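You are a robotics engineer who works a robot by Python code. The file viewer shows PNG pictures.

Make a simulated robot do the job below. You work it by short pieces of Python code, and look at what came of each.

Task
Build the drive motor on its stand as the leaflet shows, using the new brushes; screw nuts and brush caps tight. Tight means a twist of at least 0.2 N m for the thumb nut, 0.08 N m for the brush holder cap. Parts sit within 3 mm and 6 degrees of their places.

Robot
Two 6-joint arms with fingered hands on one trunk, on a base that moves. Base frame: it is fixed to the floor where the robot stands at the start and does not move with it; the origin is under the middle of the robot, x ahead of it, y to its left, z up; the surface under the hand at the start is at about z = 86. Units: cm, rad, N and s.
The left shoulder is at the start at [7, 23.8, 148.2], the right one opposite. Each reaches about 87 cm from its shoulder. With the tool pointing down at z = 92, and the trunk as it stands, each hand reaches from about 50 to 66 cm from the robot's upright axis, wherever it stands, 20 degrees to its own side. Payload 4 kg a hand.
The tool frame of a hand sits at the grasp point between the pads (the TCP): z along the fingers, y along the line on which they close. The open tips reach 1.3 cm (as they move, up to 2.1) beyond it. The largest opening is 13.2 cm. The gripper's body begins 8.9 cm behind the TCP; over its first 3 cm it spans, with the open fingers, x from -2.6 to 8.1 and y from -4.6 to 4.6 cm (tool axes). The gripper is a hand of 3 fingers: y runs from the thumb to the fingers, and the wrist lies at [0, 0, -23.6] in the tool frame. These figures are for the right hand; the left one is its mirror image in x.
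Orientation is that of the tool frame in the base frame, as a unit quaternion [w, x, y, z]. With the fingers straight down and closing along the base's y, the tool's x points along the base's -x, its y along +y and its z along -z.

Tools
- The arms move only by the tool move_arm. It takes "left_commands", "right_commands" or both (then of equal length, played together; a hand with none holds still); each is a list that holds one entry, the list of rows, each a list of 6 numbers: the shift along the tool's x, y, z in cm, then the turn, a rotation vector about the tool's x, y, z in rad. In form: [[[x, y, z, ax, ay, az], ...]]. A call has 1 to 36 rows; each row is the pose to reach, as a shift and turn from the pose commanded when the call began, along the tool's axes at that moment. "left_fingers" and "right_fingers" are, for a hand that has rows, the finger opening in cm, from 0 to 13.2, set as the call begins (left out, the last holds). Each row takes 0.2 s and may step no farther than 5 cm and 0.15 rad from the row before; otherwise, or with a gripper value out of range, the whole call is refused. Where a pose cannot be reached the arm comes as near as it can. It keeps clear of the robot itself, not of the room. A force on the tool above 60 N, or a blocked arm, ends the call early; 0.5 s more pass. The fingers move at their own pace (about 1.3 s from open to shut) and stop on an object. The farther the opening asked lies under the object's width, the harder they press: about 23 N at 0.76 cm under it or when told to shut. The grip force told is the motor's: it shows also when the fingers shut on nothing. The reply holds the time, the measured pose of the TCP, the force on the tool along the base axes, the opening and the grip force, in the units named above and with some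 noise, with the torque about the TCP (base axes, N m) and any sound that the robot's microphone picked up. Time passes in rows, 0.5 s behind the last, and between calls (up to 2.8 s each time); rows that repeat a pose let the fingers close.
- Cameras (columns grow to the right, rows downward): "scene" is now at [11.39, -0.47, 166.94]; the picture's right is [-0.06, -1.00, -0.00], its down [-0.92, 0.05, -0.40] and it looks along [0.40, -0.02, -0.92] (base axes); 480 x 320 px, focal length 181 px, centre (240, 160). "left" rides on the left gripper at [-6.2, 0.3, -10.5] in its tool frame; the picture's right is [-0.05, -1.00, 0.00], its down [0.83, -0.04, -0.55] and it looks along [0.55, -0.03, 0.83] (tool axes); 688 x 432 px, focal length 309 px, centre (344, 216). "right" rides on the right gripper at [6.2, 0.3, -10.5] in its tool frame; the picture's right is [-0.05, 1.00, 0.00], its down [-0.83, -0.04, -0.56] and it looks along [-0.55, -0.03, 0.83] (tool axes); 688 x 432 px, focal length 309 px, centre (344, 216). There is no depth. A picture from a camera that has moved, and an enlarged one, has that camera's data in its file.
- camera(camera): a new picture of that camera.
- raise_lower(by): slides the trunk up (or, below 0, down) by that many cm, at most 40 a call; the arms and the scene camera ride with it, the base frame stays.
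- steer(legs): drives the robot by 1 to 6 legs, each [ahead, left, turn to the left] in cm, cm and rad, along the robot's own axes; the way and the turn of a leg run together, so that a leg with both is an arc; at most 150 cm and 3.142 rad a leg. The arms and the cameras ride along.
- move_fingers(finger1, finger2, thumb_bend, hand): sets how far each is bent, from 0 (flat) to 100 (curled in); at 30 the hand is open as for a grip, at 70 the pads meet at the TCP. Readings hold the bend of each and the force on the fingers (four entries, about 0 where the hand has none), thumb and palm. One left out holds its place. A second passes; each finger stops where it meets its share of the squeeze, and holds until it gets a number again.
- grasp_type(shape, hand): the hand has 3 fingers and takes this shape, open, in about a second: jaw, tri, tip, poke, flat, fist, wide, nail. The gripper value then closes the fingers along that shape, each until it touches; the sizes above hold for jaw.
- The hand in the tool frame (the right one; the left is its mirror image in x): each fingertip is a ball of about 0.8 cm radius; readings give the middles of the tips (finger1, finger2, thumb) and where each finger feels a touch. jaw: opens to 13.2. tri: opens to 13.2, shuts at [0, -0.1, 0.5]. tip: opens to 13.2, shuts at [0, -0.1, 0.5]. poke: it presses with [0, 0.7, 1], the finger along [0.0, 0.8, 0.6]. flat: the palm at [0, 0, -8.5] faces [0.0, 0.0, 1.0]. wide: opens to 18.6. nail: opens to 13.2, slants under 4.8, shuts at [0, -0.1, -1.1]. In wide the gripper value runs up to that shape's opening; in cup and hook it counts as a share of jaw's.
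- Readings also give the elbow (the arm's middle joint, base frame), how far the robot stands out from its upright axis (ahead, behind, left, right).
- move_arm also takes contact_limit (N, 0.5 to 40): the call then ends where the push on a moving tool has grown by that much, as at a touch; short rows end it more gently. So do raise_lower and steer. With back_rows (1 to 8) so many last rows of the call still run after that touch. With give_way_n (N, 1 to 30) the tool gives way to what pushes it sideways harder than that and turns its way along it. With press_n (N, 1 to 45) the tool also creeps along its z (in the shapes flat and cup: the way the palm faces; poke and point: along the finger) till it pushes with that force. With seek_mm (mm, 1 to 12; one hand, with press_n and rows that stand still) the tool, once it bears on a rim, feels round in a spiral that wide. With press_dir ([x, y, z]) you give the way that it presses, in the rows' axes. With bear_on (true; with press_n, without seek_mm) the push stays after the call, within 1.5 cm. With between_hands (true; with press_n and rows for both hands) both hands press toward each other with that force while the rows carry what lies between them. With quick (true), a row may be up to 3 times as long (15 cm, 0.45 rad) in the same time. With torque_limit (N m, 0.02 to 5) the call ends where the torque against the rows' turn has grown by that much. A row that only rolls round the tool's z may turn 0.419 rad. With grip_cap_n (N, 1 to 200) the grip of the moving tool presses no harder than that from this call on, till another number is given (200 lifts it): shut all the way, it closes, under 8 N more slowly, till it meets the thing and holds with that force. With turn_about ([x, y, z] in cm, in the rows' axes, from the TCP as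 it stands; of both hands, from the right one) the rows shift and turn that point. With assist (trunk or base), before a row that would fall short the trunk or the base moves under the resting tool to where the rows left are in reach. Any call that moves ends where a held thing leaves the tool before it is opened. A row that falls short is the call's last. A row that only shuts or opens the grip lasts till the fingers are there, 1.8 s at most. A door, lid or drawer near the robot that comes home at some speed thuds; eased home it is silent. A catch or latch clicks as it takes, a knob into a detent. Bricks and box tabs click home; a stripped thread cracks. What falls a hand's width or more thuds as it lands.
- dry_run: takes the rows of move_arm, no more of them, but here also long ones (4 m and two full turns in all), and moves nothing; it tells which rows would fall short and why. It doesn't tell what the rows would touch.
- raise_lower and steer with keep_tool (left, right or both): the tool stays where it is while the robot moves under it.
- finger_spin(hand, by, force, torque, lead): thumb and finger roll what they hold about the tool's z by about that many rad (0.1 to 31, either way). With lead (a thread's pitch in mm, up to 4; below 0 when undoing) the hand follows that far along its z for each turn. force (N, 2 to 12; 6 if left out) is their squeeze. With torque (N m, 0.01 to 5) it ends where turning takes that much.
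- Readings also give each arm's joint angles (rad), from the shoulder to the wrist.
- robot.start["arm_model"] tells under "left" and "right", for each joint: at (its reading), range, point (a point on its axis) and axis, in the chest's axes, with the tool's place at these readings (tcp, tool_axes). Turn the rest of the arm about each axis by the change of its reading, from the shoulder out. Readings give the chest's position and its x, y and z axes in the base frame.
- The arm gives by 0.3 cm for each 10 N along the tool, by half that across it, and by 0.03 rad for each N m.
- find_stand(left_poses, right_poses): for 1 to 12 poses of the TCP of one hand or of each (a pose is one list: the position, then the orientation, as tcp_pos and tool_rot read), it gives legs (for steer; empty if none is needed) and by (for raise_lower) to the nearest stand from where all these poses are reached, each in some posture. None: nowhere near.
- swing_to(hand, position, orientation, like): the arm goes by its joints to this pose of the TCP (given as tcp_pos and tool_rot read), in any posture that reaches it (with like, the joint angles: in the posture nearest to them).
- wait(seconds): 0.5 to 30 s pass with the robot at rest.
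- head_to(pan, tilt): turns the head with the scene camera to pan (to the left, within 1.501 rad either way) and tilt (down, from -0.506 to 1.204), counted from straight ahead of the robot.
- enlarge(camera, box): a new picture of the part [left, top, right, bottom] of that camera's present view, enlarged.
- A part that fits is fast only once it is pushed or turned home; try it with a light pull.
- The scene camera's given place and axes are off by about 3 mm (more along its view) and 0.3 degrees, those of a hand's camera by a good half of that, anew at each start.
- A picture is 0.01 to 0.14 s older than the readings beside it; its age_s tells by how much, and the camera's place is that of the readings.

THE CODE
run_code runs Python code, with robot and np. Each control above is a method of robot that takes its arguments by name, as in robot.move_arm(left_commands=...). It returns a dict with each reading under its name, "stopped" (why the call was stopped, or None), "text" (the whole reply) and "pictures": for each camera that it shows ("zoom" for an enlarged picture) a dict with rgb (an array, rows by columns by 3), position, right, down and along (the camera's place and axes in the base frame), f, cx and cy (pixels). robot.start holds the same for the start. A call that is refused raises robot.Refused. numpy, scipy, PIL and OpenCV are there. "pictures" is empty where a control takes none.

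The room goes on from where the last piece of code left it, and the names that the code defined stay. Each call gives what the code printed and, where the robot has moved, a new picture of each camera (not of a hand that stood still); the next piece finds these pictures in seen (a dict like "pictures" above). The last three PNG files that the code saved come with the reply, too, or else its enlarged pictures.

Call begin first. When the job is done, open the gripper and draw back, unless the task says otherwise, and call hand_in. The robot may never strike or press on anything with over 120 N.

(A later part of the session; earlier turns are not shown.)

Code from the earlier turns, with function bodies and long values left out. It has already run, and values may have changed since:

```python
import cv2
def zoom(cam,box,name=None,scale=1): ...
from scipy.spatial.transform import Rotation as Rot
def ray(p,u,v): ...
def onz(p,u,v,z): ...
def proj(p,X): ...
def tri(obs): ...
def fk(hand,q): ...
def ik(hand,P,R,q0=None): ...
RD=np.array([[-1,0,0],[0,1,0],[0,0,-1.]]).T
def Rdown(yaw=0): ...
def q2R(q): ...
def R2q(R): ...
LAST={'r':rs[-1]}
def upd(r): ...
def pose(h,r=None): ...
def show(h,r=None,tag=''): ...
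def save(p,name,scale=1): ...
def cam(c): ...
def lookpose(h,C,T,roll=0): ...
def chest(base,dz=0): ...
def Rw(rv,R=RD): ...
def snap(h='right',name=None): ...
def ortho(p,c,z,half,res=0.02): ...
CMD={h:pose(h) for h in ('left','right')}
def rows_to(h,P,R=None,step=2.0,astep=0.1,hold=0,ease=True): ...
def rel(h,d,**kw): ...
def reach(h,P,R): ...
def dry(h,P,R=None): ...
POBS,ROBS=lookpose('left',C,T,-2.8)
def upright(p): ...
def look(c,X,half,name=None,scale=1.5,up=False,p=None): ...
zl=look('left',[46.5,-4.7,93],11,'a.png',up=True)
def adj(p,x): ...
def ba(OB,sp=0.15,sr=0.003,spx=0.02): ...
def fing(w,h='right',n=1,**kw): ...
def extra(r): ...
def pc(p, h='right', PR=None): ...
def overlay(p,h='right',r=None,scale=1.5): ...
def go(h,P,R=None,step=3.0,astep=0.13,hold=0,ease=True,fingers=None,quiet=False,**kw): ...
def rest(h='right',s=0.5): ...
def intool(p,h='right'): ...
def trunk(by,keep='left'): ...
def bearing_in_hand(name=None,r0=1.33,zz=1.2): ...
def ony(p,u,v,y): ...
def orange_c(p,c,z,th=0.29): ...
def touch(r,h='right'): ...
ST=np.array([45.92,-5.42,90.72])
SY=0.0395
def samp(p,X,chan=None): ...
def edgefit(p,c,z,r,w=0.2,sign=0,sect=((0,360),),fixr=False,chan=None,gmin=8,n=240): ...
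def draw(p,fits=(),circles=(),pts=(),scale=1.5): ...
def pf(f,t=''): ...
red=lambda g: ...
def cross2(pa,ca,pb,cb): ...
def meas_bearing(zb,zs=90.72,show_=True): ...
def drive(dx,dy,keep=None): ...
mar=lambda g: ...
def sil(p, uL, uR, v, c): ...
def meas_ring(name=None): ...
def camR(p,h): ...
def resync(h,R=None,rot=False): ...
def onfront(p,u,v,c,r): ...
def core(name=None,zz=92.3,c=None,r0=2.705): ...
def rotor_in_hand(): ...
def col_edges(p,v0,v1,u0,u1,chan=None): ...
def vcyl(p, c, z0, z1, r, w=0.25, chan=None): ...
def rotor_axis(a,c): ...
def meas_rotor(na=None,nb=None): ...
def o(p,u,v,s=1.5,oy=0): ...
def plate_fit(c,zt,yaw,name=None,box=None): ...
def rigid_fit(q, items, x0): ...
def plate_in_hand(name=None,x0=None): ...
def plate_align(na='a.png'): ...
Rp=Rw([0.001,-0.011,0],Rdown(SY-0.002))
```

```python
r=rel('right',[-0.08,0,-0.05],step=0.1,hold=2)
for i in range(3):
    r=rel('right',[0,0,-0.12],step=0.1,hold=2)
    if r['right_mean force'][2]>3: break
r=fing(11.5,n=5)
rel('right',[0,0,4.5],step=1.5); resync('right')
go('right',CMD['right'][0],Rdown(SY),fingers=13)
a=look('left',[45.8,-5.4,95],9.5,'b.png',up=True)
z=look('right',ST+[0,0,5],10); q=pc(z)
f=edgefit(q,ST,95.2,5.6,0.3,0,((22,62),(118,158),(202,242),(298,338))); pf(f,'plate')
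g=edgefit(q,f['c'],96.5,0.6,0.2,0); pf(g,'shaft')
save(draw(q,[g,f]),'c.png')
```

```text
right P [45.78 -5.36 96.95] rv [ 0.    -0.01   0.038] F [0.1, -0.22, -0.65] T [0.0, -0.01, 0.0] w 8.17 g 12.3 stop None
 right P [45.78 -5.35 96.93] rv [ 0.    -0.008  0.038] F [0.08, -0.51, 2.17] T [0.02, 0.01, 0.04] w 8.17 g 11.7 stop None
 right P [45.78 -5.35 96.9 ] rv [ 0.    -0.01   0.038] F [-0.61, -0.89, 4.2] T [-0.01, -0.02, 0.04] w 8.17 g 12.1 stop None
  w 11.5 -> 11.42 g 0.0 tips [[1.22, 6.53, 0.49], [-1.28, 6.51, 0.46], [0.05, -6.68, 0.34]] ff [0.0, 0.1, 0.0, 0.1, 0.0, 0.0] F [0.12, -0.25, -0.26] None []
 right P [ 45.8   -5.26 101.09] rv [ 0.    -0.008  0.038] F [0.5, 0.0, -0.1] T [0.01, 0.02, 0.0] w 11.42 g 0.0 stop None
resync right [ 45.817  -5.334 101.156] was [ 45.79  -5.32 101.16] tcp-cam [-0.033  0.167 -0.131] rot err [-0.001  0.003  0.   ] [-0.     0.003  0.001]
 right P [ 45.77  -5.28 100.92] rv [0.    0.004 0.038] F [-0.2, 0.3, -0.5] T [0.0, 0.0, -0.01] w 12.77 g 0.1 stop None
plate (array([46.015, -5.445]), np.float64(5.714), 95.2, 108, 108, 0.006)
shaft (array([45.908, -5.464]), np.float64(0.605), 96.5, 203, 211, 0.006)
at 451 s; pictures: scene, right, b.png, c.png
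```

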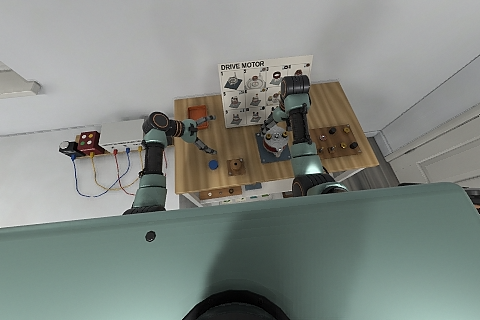

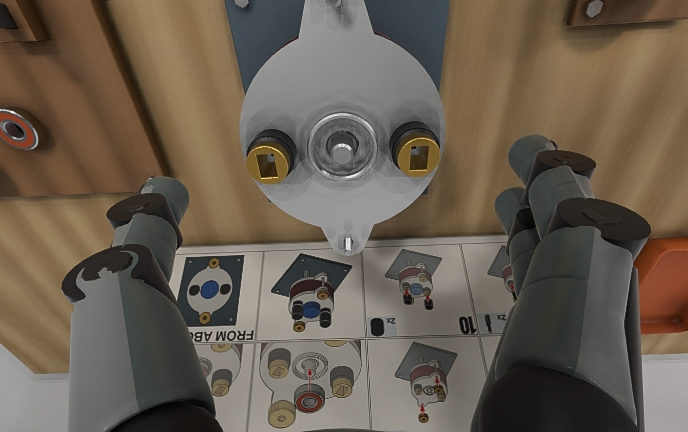

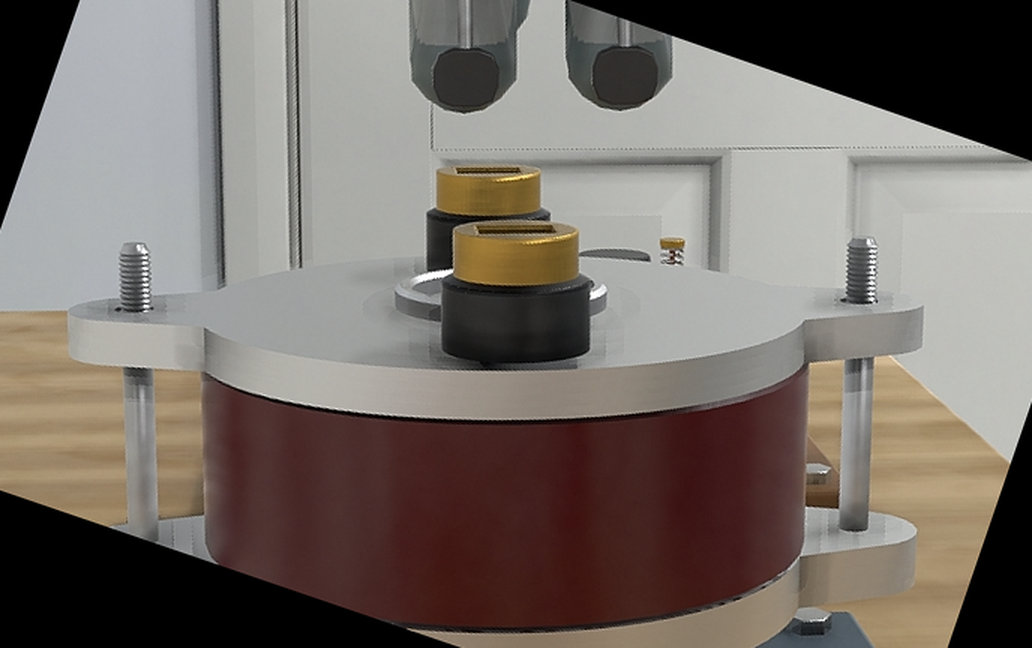

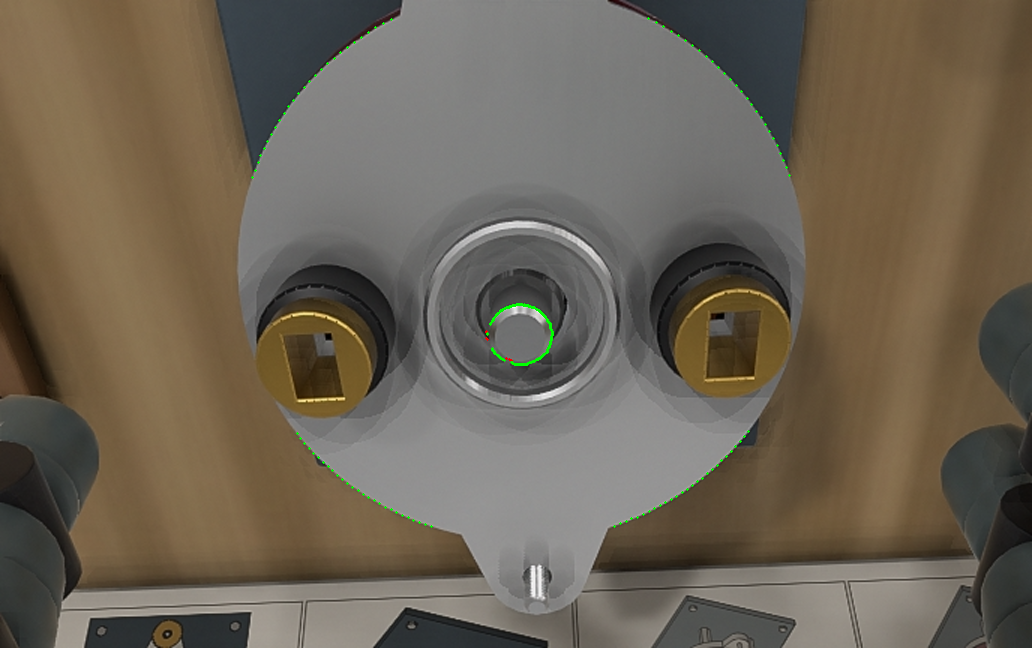

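```python
ch=np.array(LAST['r']['chest position']); print(ch)
for dz in (0,-6,-10,-14):
    c=ch+[0,0,dz]
    s=''
    for n,P in dict(nut1=[50.1,-43.8,87.5],nut2=[41.5,-38.5,87.5],cap1=[50.3,-36.4,88],cap2=[41.3,-43.6,88],b2=[47.1,-30.7,86.3],br=[41,-33.3,89]).items():
        s+=' %s %.1f/%.1f'%(n,ik('right',np.array(P)-c,RD)[1],ik('right',np.array(P)+[0,0,8]-c,RD)[1])
    q,e=ik('left',POBS-c,ROBS,LAST['r']['left_joint angles'])
    print(dz,s,'left',round(e,2),q)
resync('right')
upd(robot.grasp_type(shape='tip',hand='right')); fing(4.6,n=5)
go('right',[44,-20,101],RD,step=3)
go('right',[41.5,-38.5,95],RD,step=3)
zN=look('right',[41.5,-38.5,88],5,'a.png'); qN=pc(zN)
aN=look('left',[41.5,-38.5,88.5],6,'b.png',up=True)
```

```text
[ -5.29  16.57 147.4 ]
0  nut1 6.0/2.8 nut2 0.0/0.0 cap1 3.0/0.0 cap2 0.9/0.0 b2 0.0/0.0 br 0.0/0.0 left 0.0 [ 0.209 -0.023  0.     1.425  0.777 -1.433  2.851]
-6  nut1 3.6/0.9 nut2 0.0/0.0 cap1 0.5/0.0 cap2 0.0/0.0 b2 0.0/0.0 br 0.0/0.0 left 0.0 [ 0.222 -0.026  0.     1.599  0.764 -1.566  2.981]
-10  nut1 2.2/0.0 nut2 0.0/0.0 cap1 0.0/0.0 cap2 0.0/0.0 b2 0.0/0.0 br 0.0/0.0 left 1.54 [ 0.251 -0.025  0.     1.657  0.779 -1.629  3.002]
-14  nut1 0.9/0.0 nut2 0.0/0.0 cap1 0.0/0.0 cap2 0.0/0.0 b2 0.0/0.0 br 0.0/0.0 left 3.59 [ 0.291 -0.027  0.     1.694  0.791 -1.684  3.002]
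resync right [ 45.81   -5.269 100.957] was [ 45.817  -5.334 101.156] tcp-cam [-0.08  -0.061 -0.014] rot err [-0.     0.002 -0.002] [-0.001  0.003 -0.002]
  w 4.6 -> 4.63 g 0.0 tips [[1.29, 3.11, 0.5], [-1.14, 2.93, 0.49], [-0.02, -3.2, 0.4]] ff [0.0, 0.1, 0.1, 0.1, 0.0, 0.0] F [0.11, -0.09, 0.02] None []
 right P [ 44.12 -20.19 101.05] rv [0.    0.004 0.006] F [0.1, -0.1, 0.6] T [0.02, -0.02, -0.04] w 4.61 g 0.2 stop None
 right P [ 41.41 -38.53  95.14] rv [ 0.002  0.006 -0.006] F [0.0, -0.3, 1.1] T [-0.01, -0.01, 0.0] w 4.61 g 0.1 stop None
at 460 s; pictures: scene, right, a.png, b.png
```

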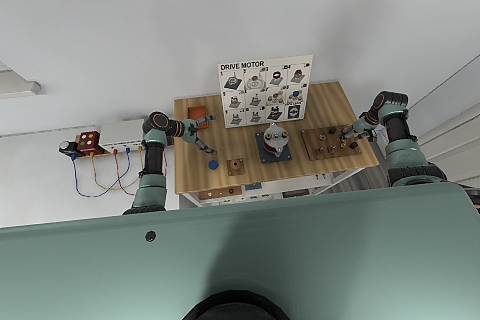

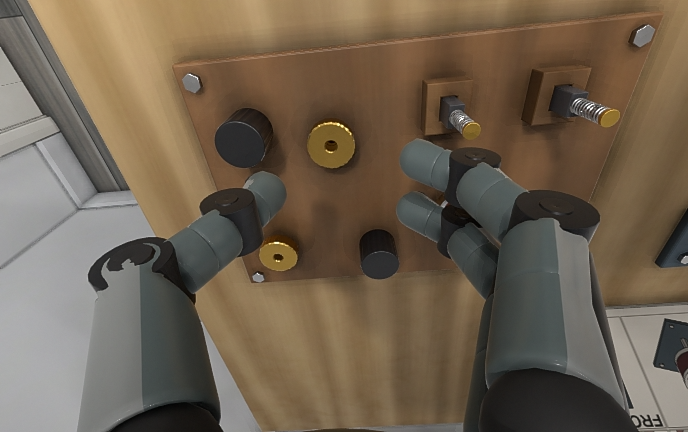

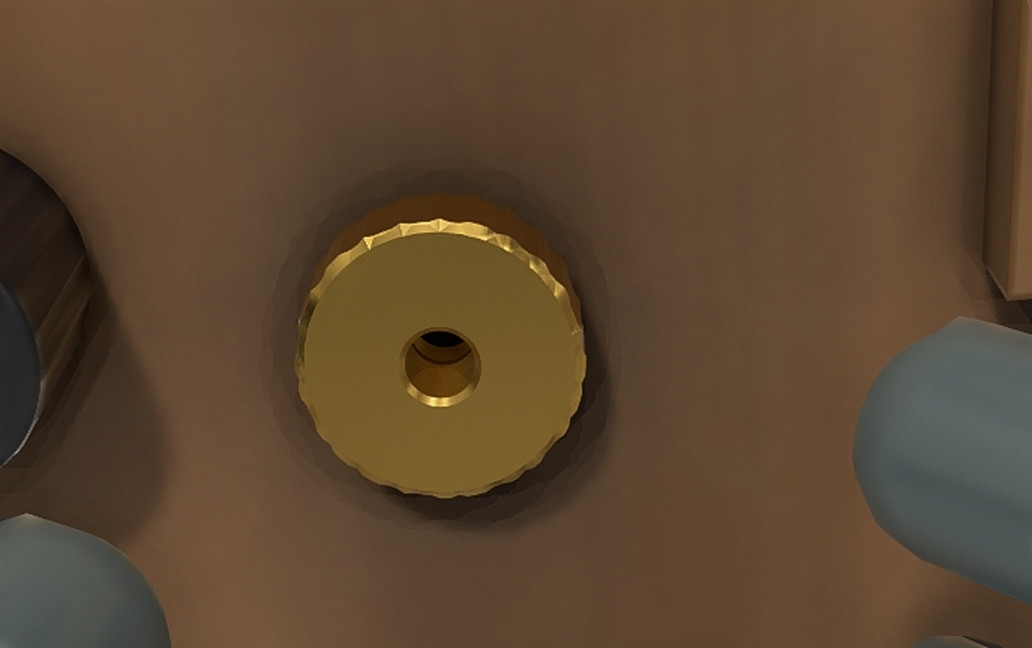

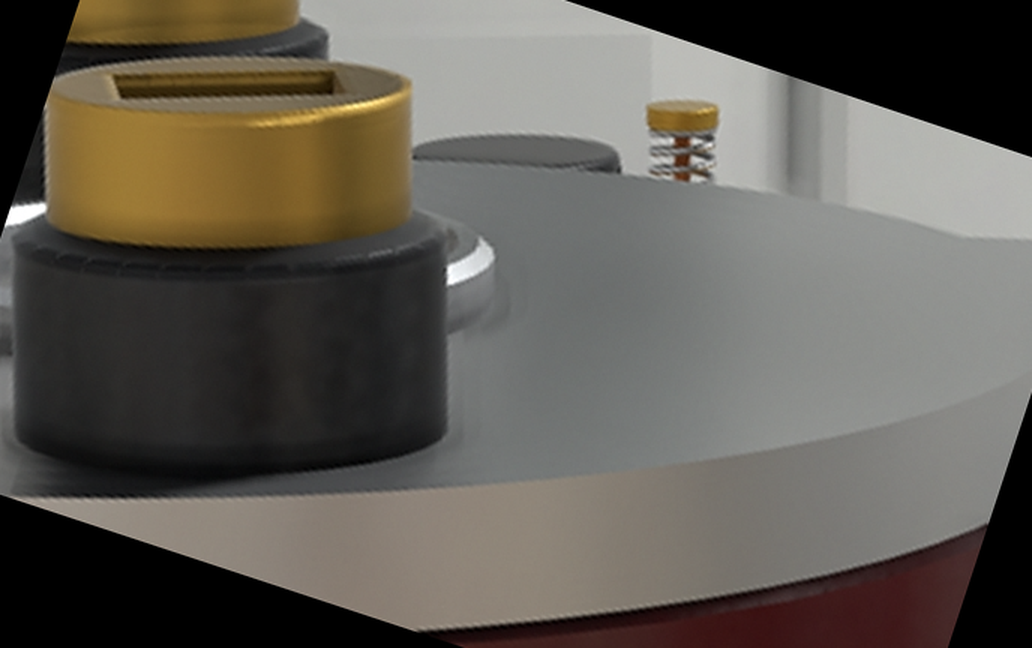

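```python
yel=lambda g:(g[...,0]+g[...,1]-2*g[...,2])/(g.sum(-1)+1)*200
c0=onz(qN,440/1.5,365/1.5,88.4)
f=edgefit(qN,c0,88.4,1.45,0.25,-1,((-110,110),),chan=yel); pf(f,'nut rim')
h=edgefit(qN,c0,88.4,0.42,0.08,0,n=90); pf(h,'nut hole')
c=f['c']
print(sil(zl,594/1.5,664/1.5,238/1.5,c))
crop=zl['rgb'][90:190,380:500]; save(crop,'a.png',8)
for v in (219,226,250,259): print(v,onfront(zl,628/1.5,v/1.5,c,{219:0,226:1.45,250:1.45,259:0.7}[v]))
```

```text
nut rim (array([ 41.846, -39.296]), np.float64(1.42), 88.4, 130, 147, 0.013)
nut hole (array([ 41.863, -39.311]), np.float64(0.402), 88.4, 61, 61, 0.004)
(array([ 41.822, -39.295]), np.float64(1.3850619892080112))
219 88.47254391690245
226 88.4801511570648
250 87.52854457235998
259 87.00681508624622
at 460 s; pictures: a.png
```

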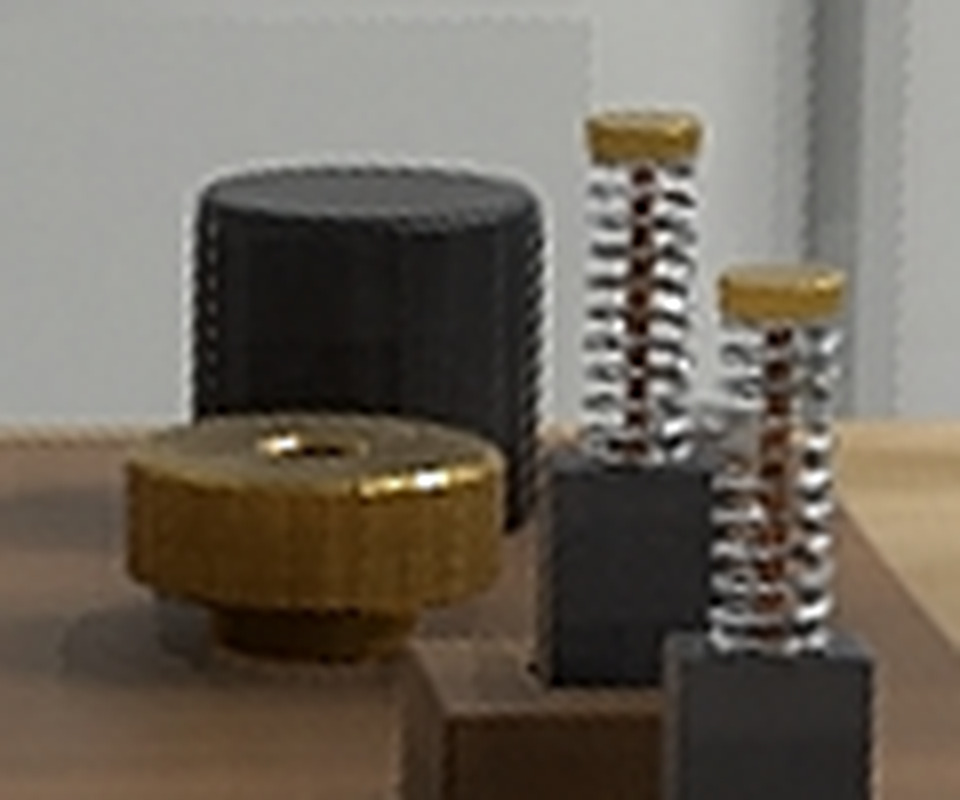

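```python
def nut_fit(c,zt,name=None,q=None):
    if q is None: q=pc(look('right',[c[0],c[1],zt],3.5))
    h=edgefit(q,c,zt,0.4,0.3,0,n=90,gmin=5)
    f=edgefit(q,h['c'],zt,1.38,0.15,-1,chan=yel)
    h=edgefit(q,f['c'],zt,0.4,0.06,0,n=90,gmin=5)
    pf(f,'rim'); pf(h,'hole')
    if name: save(draw(q,[f,h]),name)
    return f,h
Rg=Rdown(-np.pi/2); B=Rg@RD.T
go('right',[41.85,-39.3,93],Rg,astep=0.13)
go('right',[41.85,-39.3,90],Rg,step=1)
f,h=nut_fit([41.85,-39.3],88.45,'a.png')
```

```text
right P [ 41.8  -39.22  93.08] rv [-0.002  0.002 -1.571] F [0.6, 0.0, 1.4] T [0.0, -0.03, -0.02] w 4.61 g 0.2 stop None
 right P [ 41.58 -39.31  90.31] rv [ 0.     0.002 -1.569] F [0.7, 0.3, -1.1] T [0.0, -0.03, -0.01] w 4.61 g 0.1 stop None
rim (array([ 41.743, -39.079]), np.float64(1.397), 88.45, 217, 226, 0.015)
hole (array([ 41.754, -39.077]), np.float64(0.366), 88.45, 54, 54, 0.011)
at 465 s; pictures: scene, right, a.png
```

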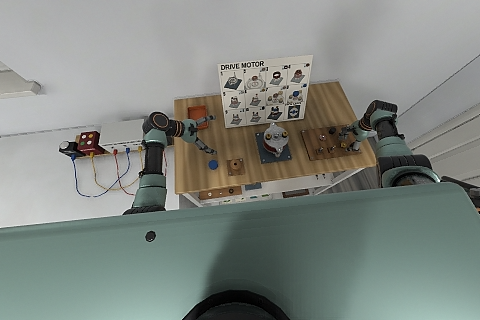

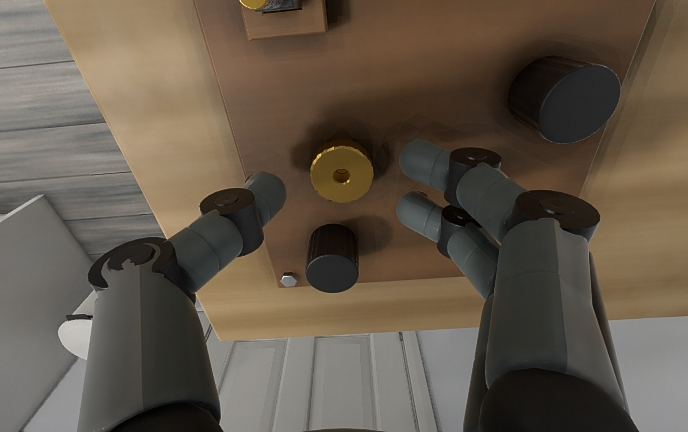

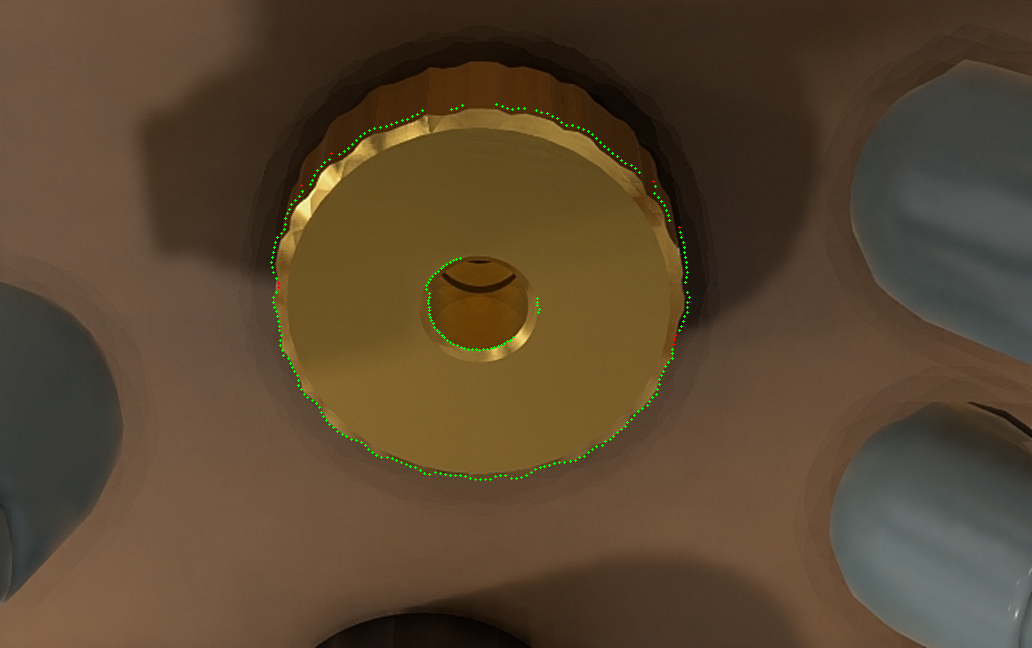

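```python
def nut_in_hand(name=None,zt=-0.2,r0=1.41):
    z=zoom('right',[284,140,404,235]); q=intool(z)
    f=edgefit(q,[0,0],zt,1.38,0.3,-1,chan=yel)
    f=edgefit(q,f['c'],zt,f['r'],0.08,-1,chan=yel)
    k=r0/f['r']; o_=q['position']; X=o_+(np.r_[f['c'],zt]-o_)*k
    h=edgefit(q,f['c']-[0.05,0],zt,0.4,0.06,0,n=90,gmin=5)
    print('nut in hand',X,'raw',f['c'],round(f['r'],3),f['n'],'hole',None if h is None else (h['c'],round(h['r'],3),h['n']))
    if name: save(draw(q,[f,h]),name)
    return X
Pg=np.array([41.745,-39.13,89.3])-B@[-0.03,0.03,0]
go('right',Pg,Rg,step=0.5)
r=rel('right',[0,0,-1.3],step=0.07,ease=False,contact_limit=2.5)
r=rest(); print(touch(r))
nut_in_hand()
rel('right',[0,0,0.1],step=0.5)
r=fing(0,n=8,grip_cap_n=9); print(touch(r))
nut_in_hand()
r=rel('right',[0,0,1.5],step=0.3,ease=False)
r=rest(); print(touch(r))
nut_in_hand('a.png')
```

```text
right P [ 41.71 -39.19  89.45] rv [-0.002  0.002 -1.569] F [-0.5, 0.1, -0.6] T [0.01, 0.01, 0.0] w 4.61 g 0.0 stop None
 right P [ 41.65 -39.13  88.64] rv [-0.002  0.004 -1.569] F [-0.1, 0.4, 0.4] T [0.0, -0.01, -0.01] w 4.66 g 0.0 stop stopped in row 14 (right hand): the force on the tool changed by as much as was asked; the commanded pose now lies on the row's line, as far along as the tool got
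rest right P [ 41.65 -39.14  88.64] rv [-0.002  0.002 -1.569] F [0.45, 0.05, -0.06] T [-0.03, 0.0, 0.03] w 4.63 g 0.1 stop None
    tips [[1.29, 3.11, 0.5], [-1.23, 3.1, 0.53], [-0.02, -3.2, 0.4]] ff [0.0, 0.0, 0.1, 0.0, 0.0, 0.1] []
None
nut in hand [-0.054  0.057 -0.14 ] raw [-0.019  0.056] 1.418 200 hole (array([-0.009,  0.048]), np.float64(0.353), 88)
 right P [ 41.51 -39.17  88.65] rv [-0.002  0.002 -1.569] F [0.6, 0.5, 0.7] T [-0.01, 0.02, 0.01] w 4.63 g 0.0 stop None
  w 0 -> 1.93 g 8.1 tips [[1.24, 1.68, 0.52], [-1.16, 1.75, 0.44], [-0.04, -1.82, 0.45]] ff [4.4, 3.2, 0.1, 0.0, 7.3, 0.0] F [-0.16, -0.04, -0.03] None []
[[0.94, 1.21, 0.51], [-0.79, 1.31, 0.49], [0.0, -1.12, 0.39]]
nut in hand [ 0.321  0.146 -0.71 ] raw [0.027 0.152] 1.347 138 hole (array([0.008, 0.142]), np.float64(0.405), 86)
 right P [ 41.8  -39.14  90.27] rv [-0.002  0.002 -1.569] F [-0.5, -0.1, 0.6] T [-0.04, 0.01, -0.02] w 1.93 g 8.0 stop None
rest right P [ 41.8  -39.14  90.26] rv [-0.002  0.002 -1.569] F [-0.29, -0.17, -0.67] T [0.03, -0.02, -0.03] w 1.93 g 7.9 stop None
    tips [[1.22, 1.78, 0.5], [-1.16, 1.75, 0.44], [-0.04, -1.82, 0.45]] ff [4.3, 3.3, 0.0, 0.1, 7.4, 0.1] []
[[0.9, 1.17, 0.51], [-0.76, 1.35, 0.43], [-0.05, -1.07, 0.42]]
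nut in hand [ 0.223  0.16  -0.526] raw [0.035 0.164] 1.369 144 hole (array([-0.001,  0.152]), np.float64(0.403), 82)
at 476 s; pictures: scene, right, a.png
```

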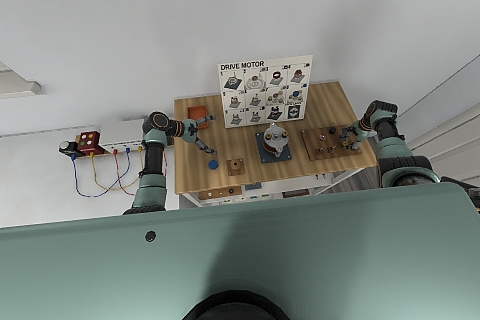

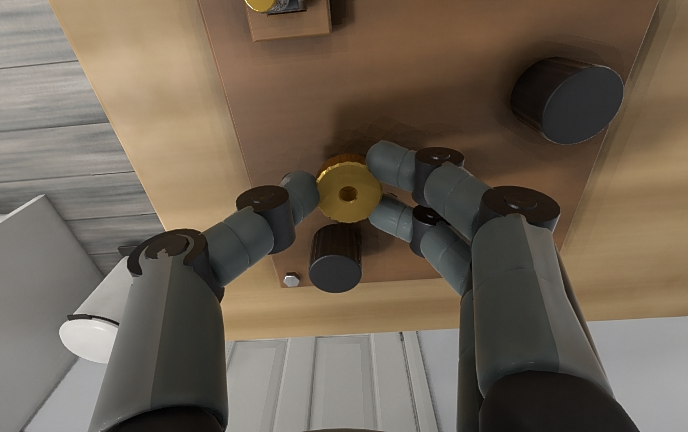

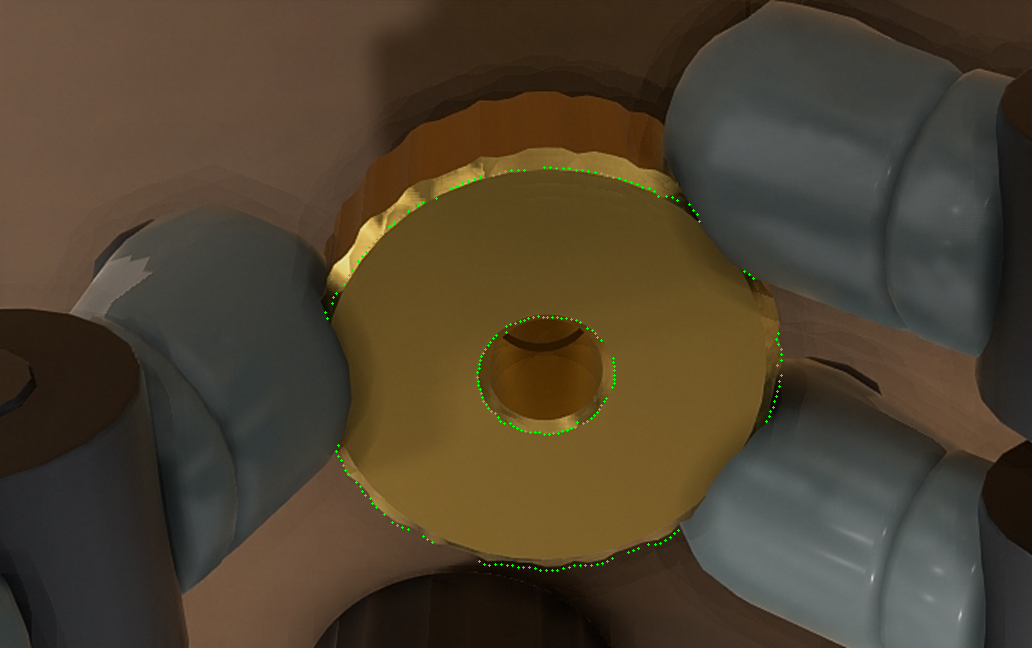

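```python
go('right',[41.8,-38,96],Rg,step=1.5)
go('right',[40,-20,101],Rg,step=2.5)
SN=np.array([39.2,-5.68,96.35])
go('right',[SN[0]-0.15,SN[1],101],Rg,step=2.5)
go('right',[SN[0]-0.15,SN[1],99.2],Rg,step=1)
a=look('left',SN+[0,0,1.5],4.5,'a.png',up=True)
z=look('right',SN+[0,0,0.5],4,'b.png')
```

```text
right P [ 41.87 -38.07  96.09] rv [-0.002  0.002 -1.569] F [0.1, 0.0, -1.4] T [0.01, -0.01, -0.01] w 1.97 g 8.7 stop None
 right P [ 40.07 -19.89 100.96] rv [-0.002  0.002 -1.569] F [0.0, 0.2, -1.5] T [0.02, 0.0, 0.02] w 1.95 g 9.5 stop None
 right P [ 38.94  -5.65 101.07] rv [-0.004  0.002 -1.569] F [0.6, -0.6, -0.5] T [-0.01, -0.01, -0.01] w 1.95 g 9.1 stop None
 right P [38.99 -5.6  99.36] rv [-0.002  0.002 -1.569] F [0.2, 0.9, -0.7] T [0.0, -0.01, 0.0] w 1.95 g 9.1 stop None
at 483 s; pictures: scene, right, a.png, b.png
```

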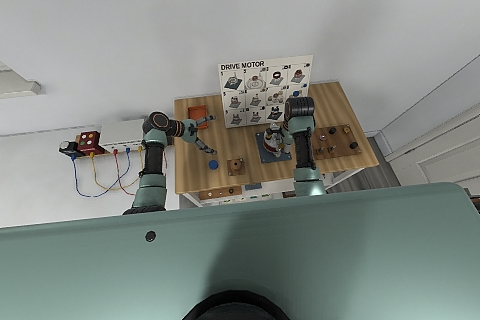

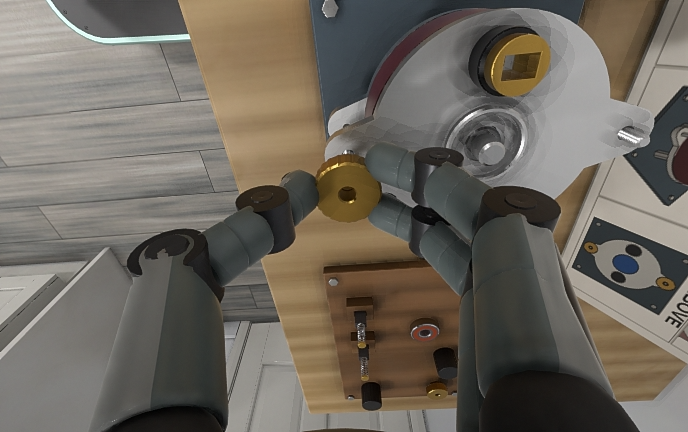

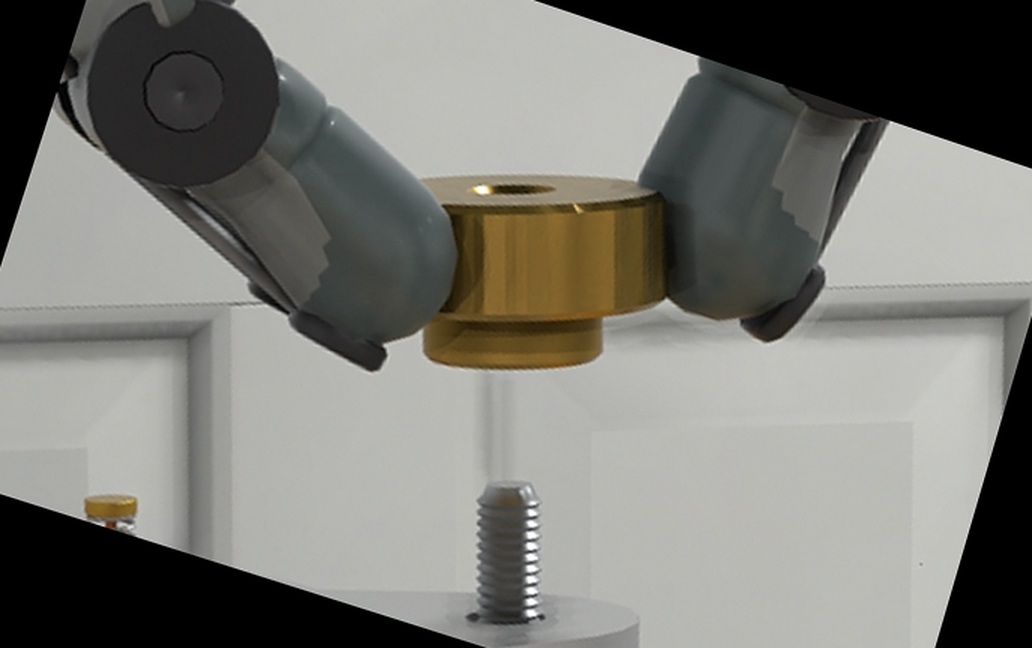

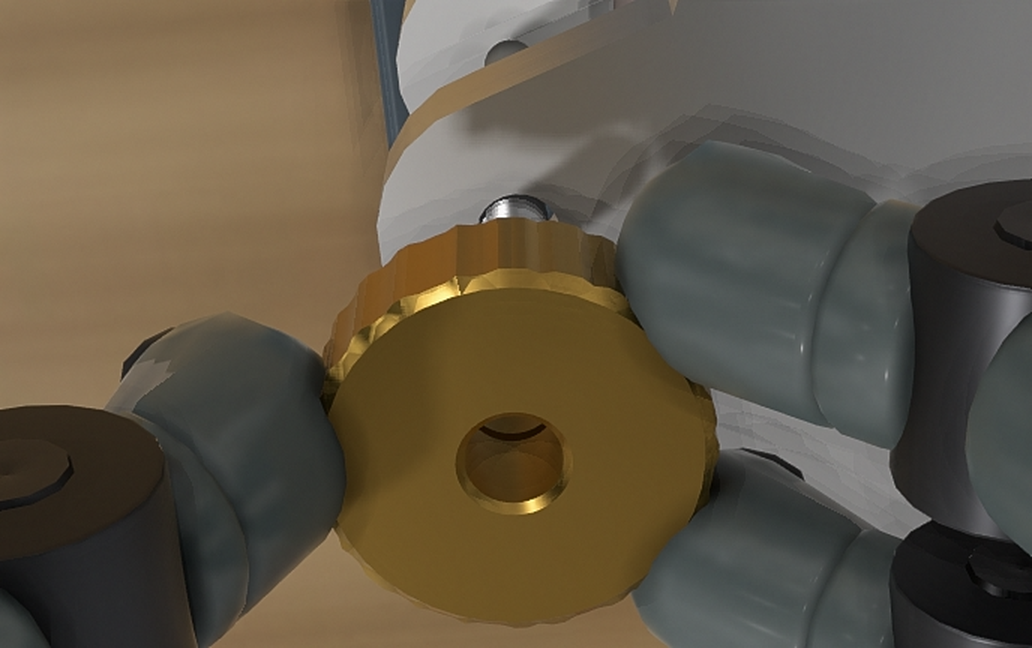

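```python
NH=np.array([0.0,0.15,0])
def go_obj(N,yaw,z,off=None,tilt=(0,0),**kw):
    off=NH if off is None else off
    R=Rw([tilt[0],tilt[1],0],Rdown(yaw)); B=R@RD.T
    P=np.r_[N[:2],z]-B@off*np.array([1,1,0])
    return go('right',P,R,**kw)
N=np.array([39.24,-5.69])
go_obj(N,0,99.2,astep=0.14)
a=look('left',SN+[0,0,1.5],4.5,'a.png',up=True)
z=look('right',SN+[0,0,0.5],3.5); q=pc(z)
save(draw(q,[],[(N,95.15,0.3),(N,95.7,0.3),(N,99.05,0.4)]),'b.png')
```

```text
right P [39.3  -5.94 99.22] rv [-0.002  0.    -0.004] F [0.4, -1.0, -0.3] T [0.05, -0.03, 0.02] w 1.95 g 9.3 stop None
at 487 s; pictures: scene, right, a.png, b.png
```

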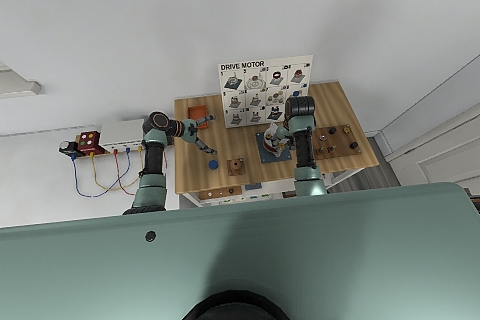

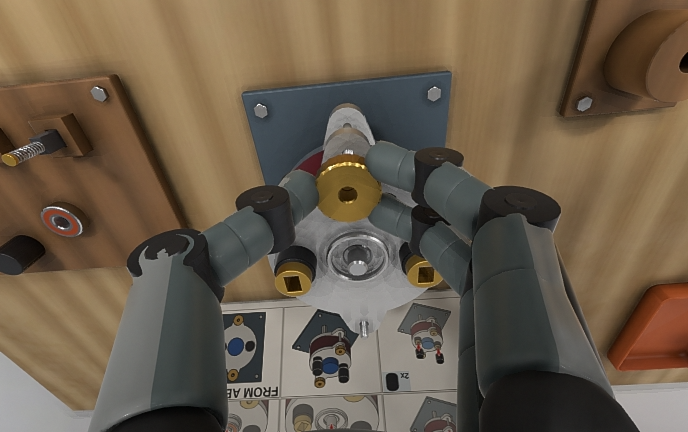

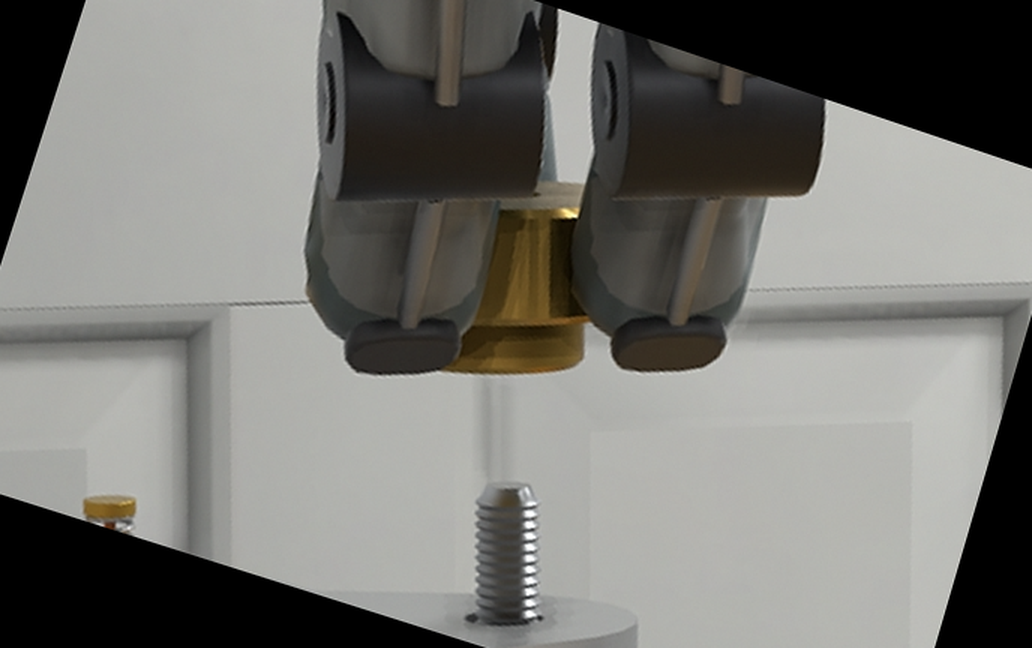

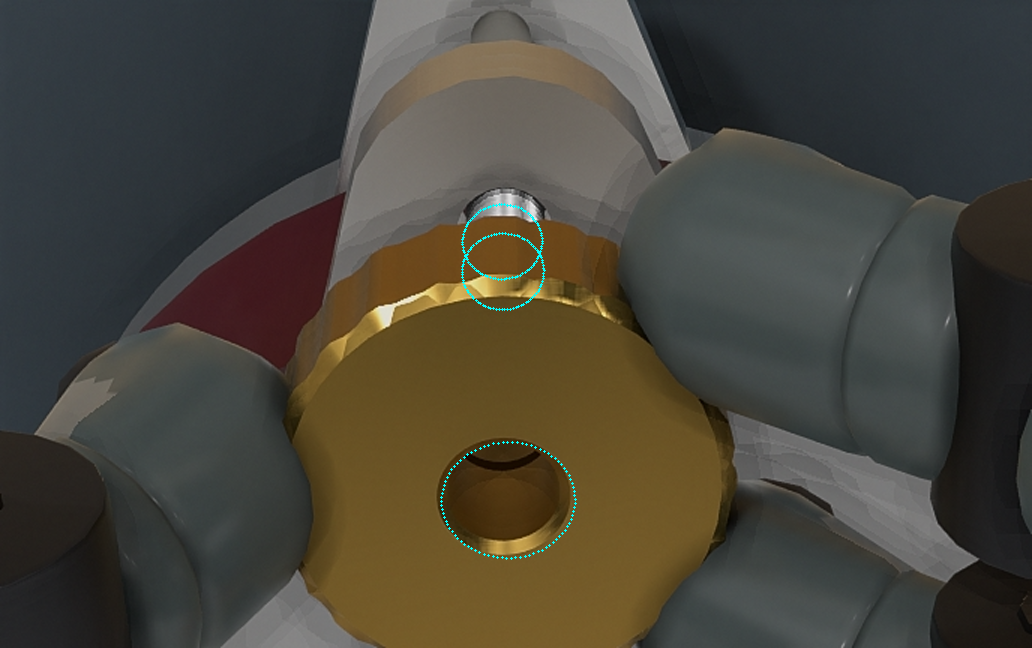

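```python
N=N+[-0.10,0.045]
go_obj(N,0,98.3,step=0.4)
a=look('left',SN+[0,0,1.0],4.5,'a.png',up=True)
r=rel('right',[0,0,-1.6],step=0.05,ease=False,contact_limit=2.5)
r=rest(); print(touch(r))
a=look('left',SN+[0,0,1.0],4.5,'b.png',up=True)
nut_in_hand('c.png',zt=-0.15)
```

```text
right P [39.16 -5.78 98.52] rv [-0.002  0.002 -0.004] F [0.3, -0.8, -0.1] T [-0.03, 0.01, -0.01] w 1.95 g 8.5 stop None
 right P [39.28 -6.   97.32] rv [-0.002  0.002 -0.004] F [0.9, 0.1, 1.1] T [-0.02, -0.01, -0.03] w 1.95 g 6.7 stop stopped in row 22 (right hand): the force on the tool changed by as much as was asked; the commanded pose now lies on the row's line, as far along as the tool got
rest right P [39.26 -5.99 97.34] rv [-0.002  0.002 -0.004] F [1.05, 0.17, 0.04] T [0.06, -0.03, 0.02] w 1.9 g 6.1 stop None
    tips [[1.2, 1.75, 0.61], [-1.16, 1.75, 0.44], [-0.04, -1.82, 0.45]] ff [3.0, 3.3, 0.0, 0.1, 5.5, 0.0] []
[[0.92, 1.22, 0.59], [-0.78, 1.3, 0.52], [0.02, -1.1, 0.4]]
nut in hand [ 0.126  0.134 -0.455] raw [-0.049  0.139] 1.371 125 hole (array([-0.089,  0.124]), np.float64(0.374), 44)
at 494 s; pictures: scene, right, a.png, b.png, c.png
```

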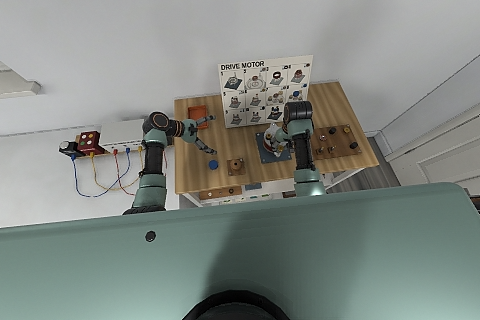

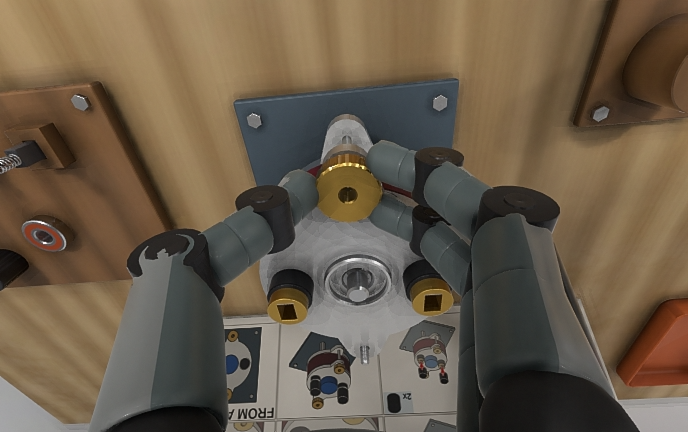

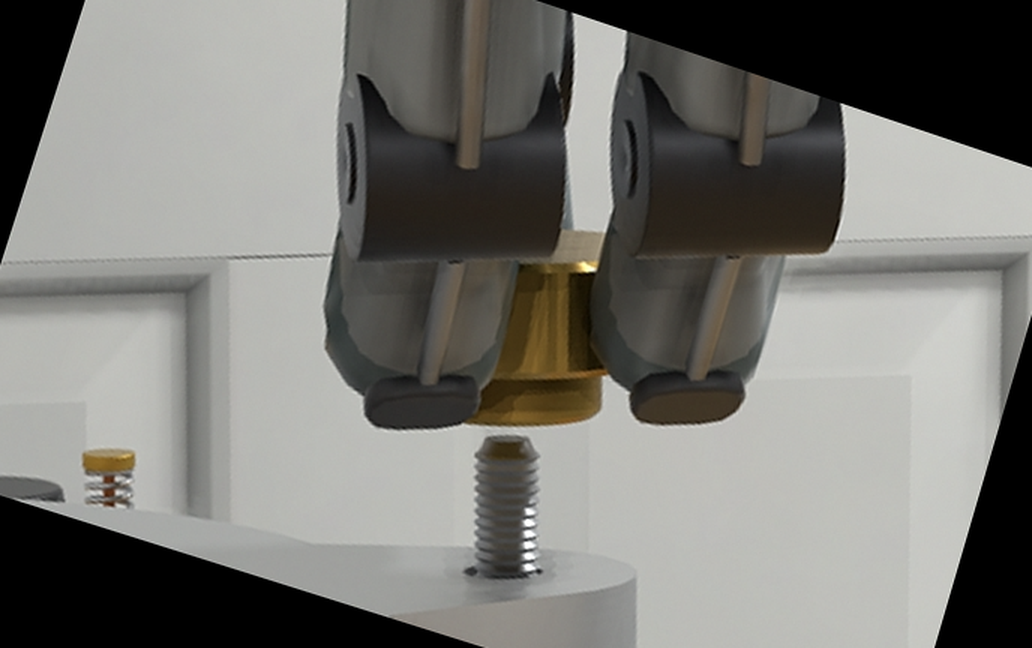

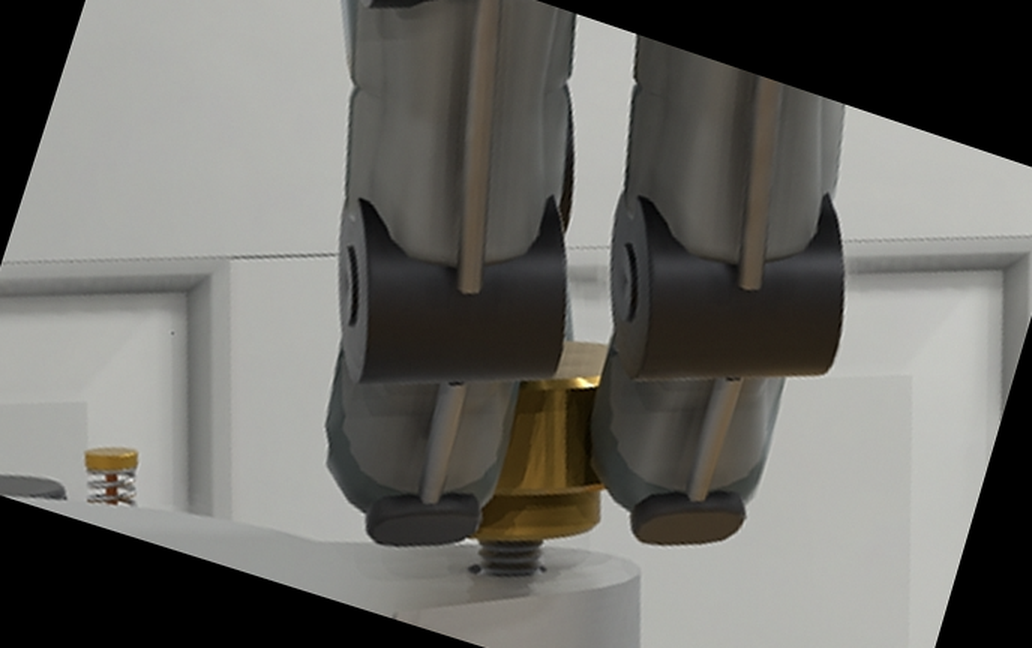

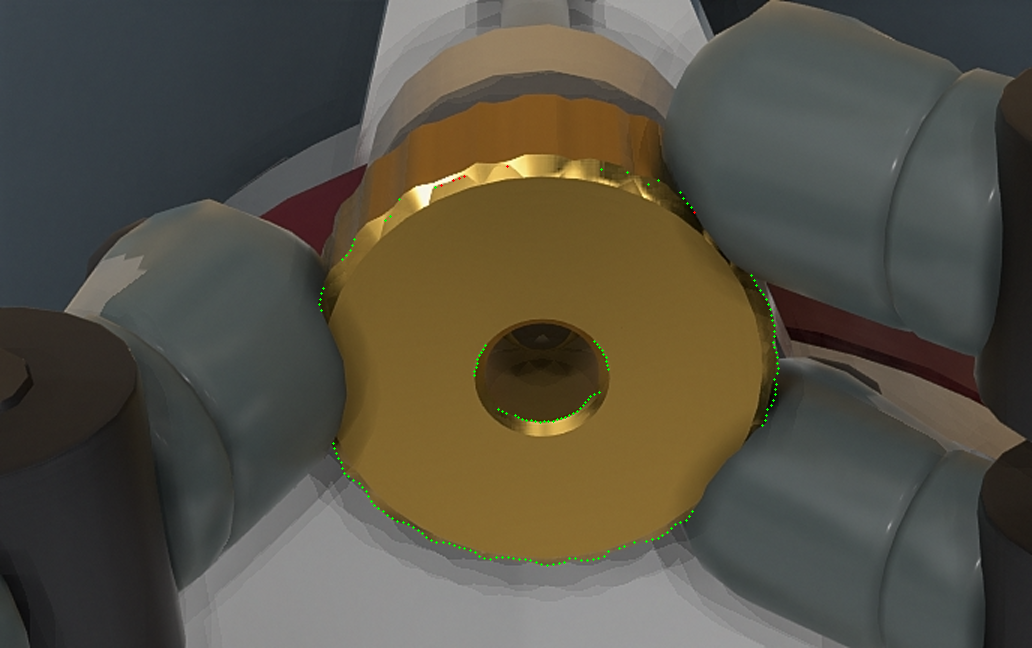

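```python
def yaw_of(R): 
    B=R@RD.T; return np.arctan2(B[1,0],B[0,0])
def stroke(ang,pitch=0.1,per=0.3,off=None,hold=0,**kw):
    # clockwise (seen from above) about the held part's axis
    off=NH if off is None else off
    n=int(np.ceil(abs(ang)/per)); t=RD.T@off
    rows=[[0,0,float(pitch*ang*i/n/(2*np.pi)),0,0,float(ang*i/n)] for i in range(1,n+1)]
    rows+=[rows[-1]]*hold
    P,R=CMD['right']; q0=LAST['r']['right_joint angles'][6]
    r=upd(robot.move_arm(right_commands=[rows],turn_about=[float(x) for x in t],**kw))
    done=ang if not r['stopped'] else r['right_joint angles'][6]-q0
    Rn=R@Rot.from_rotvec([0,0,done]).as_matrix()
    Pn=P+R@t-Rn@t+R[:,2]*pitch*done/(2*np.pi)
    if 'press_n' in kw: Pn[2]=pose('right')[0][2]
    CMD['right']=(Pn,Rn); show('right'); print('    turned',round(done,2),'q7',r['right_joint angles'][6],extra(r))
    return r
print(LAST['r']['right_joint angles'])
fing(0,n=2,grip_cap_n=9)
r=stroke(2.2,press_n=2,torque_limit=0.12)
a=look('left',SN+[0,0,0.2],3.5,'a.png',up=True)
if not r['stopped']:
    r=stroke(2.2,press_n=2,torque_limit=0.12)
    a=look('left',SN+[0,0,0.2],3.5,'b.png',up=True)
```

```text
[0.106, -0.051, 0.0, 1.724, -0.054, -1.827, -1.578]
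  w 0 -> 1.94 g 9.2 tips [[1.24, 1.76, 0.48], [-1.14, 1.89, 0.35], [-0.04, -1.82, 0.45]] ff [3.8, 4.7, 0.0, 0.1, 7.4, 0.0] F [2.11, -0.1, 0.05] None []
 right P [38.97 -5.55 97.3 ] rv [-0.    -0.002 -2.208] F [2.1, 1.6, 2.2] T [0.02, -0.05, 0.03] w 1.9 g 9.4 stop None
    turned 2.2 q7 0.627 []
 right P [39.48 -5.71 97.28] rv [0.    0.009 1.879] F [2.3, 1.0, 1.9] T [-0.03, -0.04, 0.07] w 1.86 g 9.1 stop None
    turned 2.2 q7 2.822 []
at 499 s; pictures: scene, right, a.png, b.png
```

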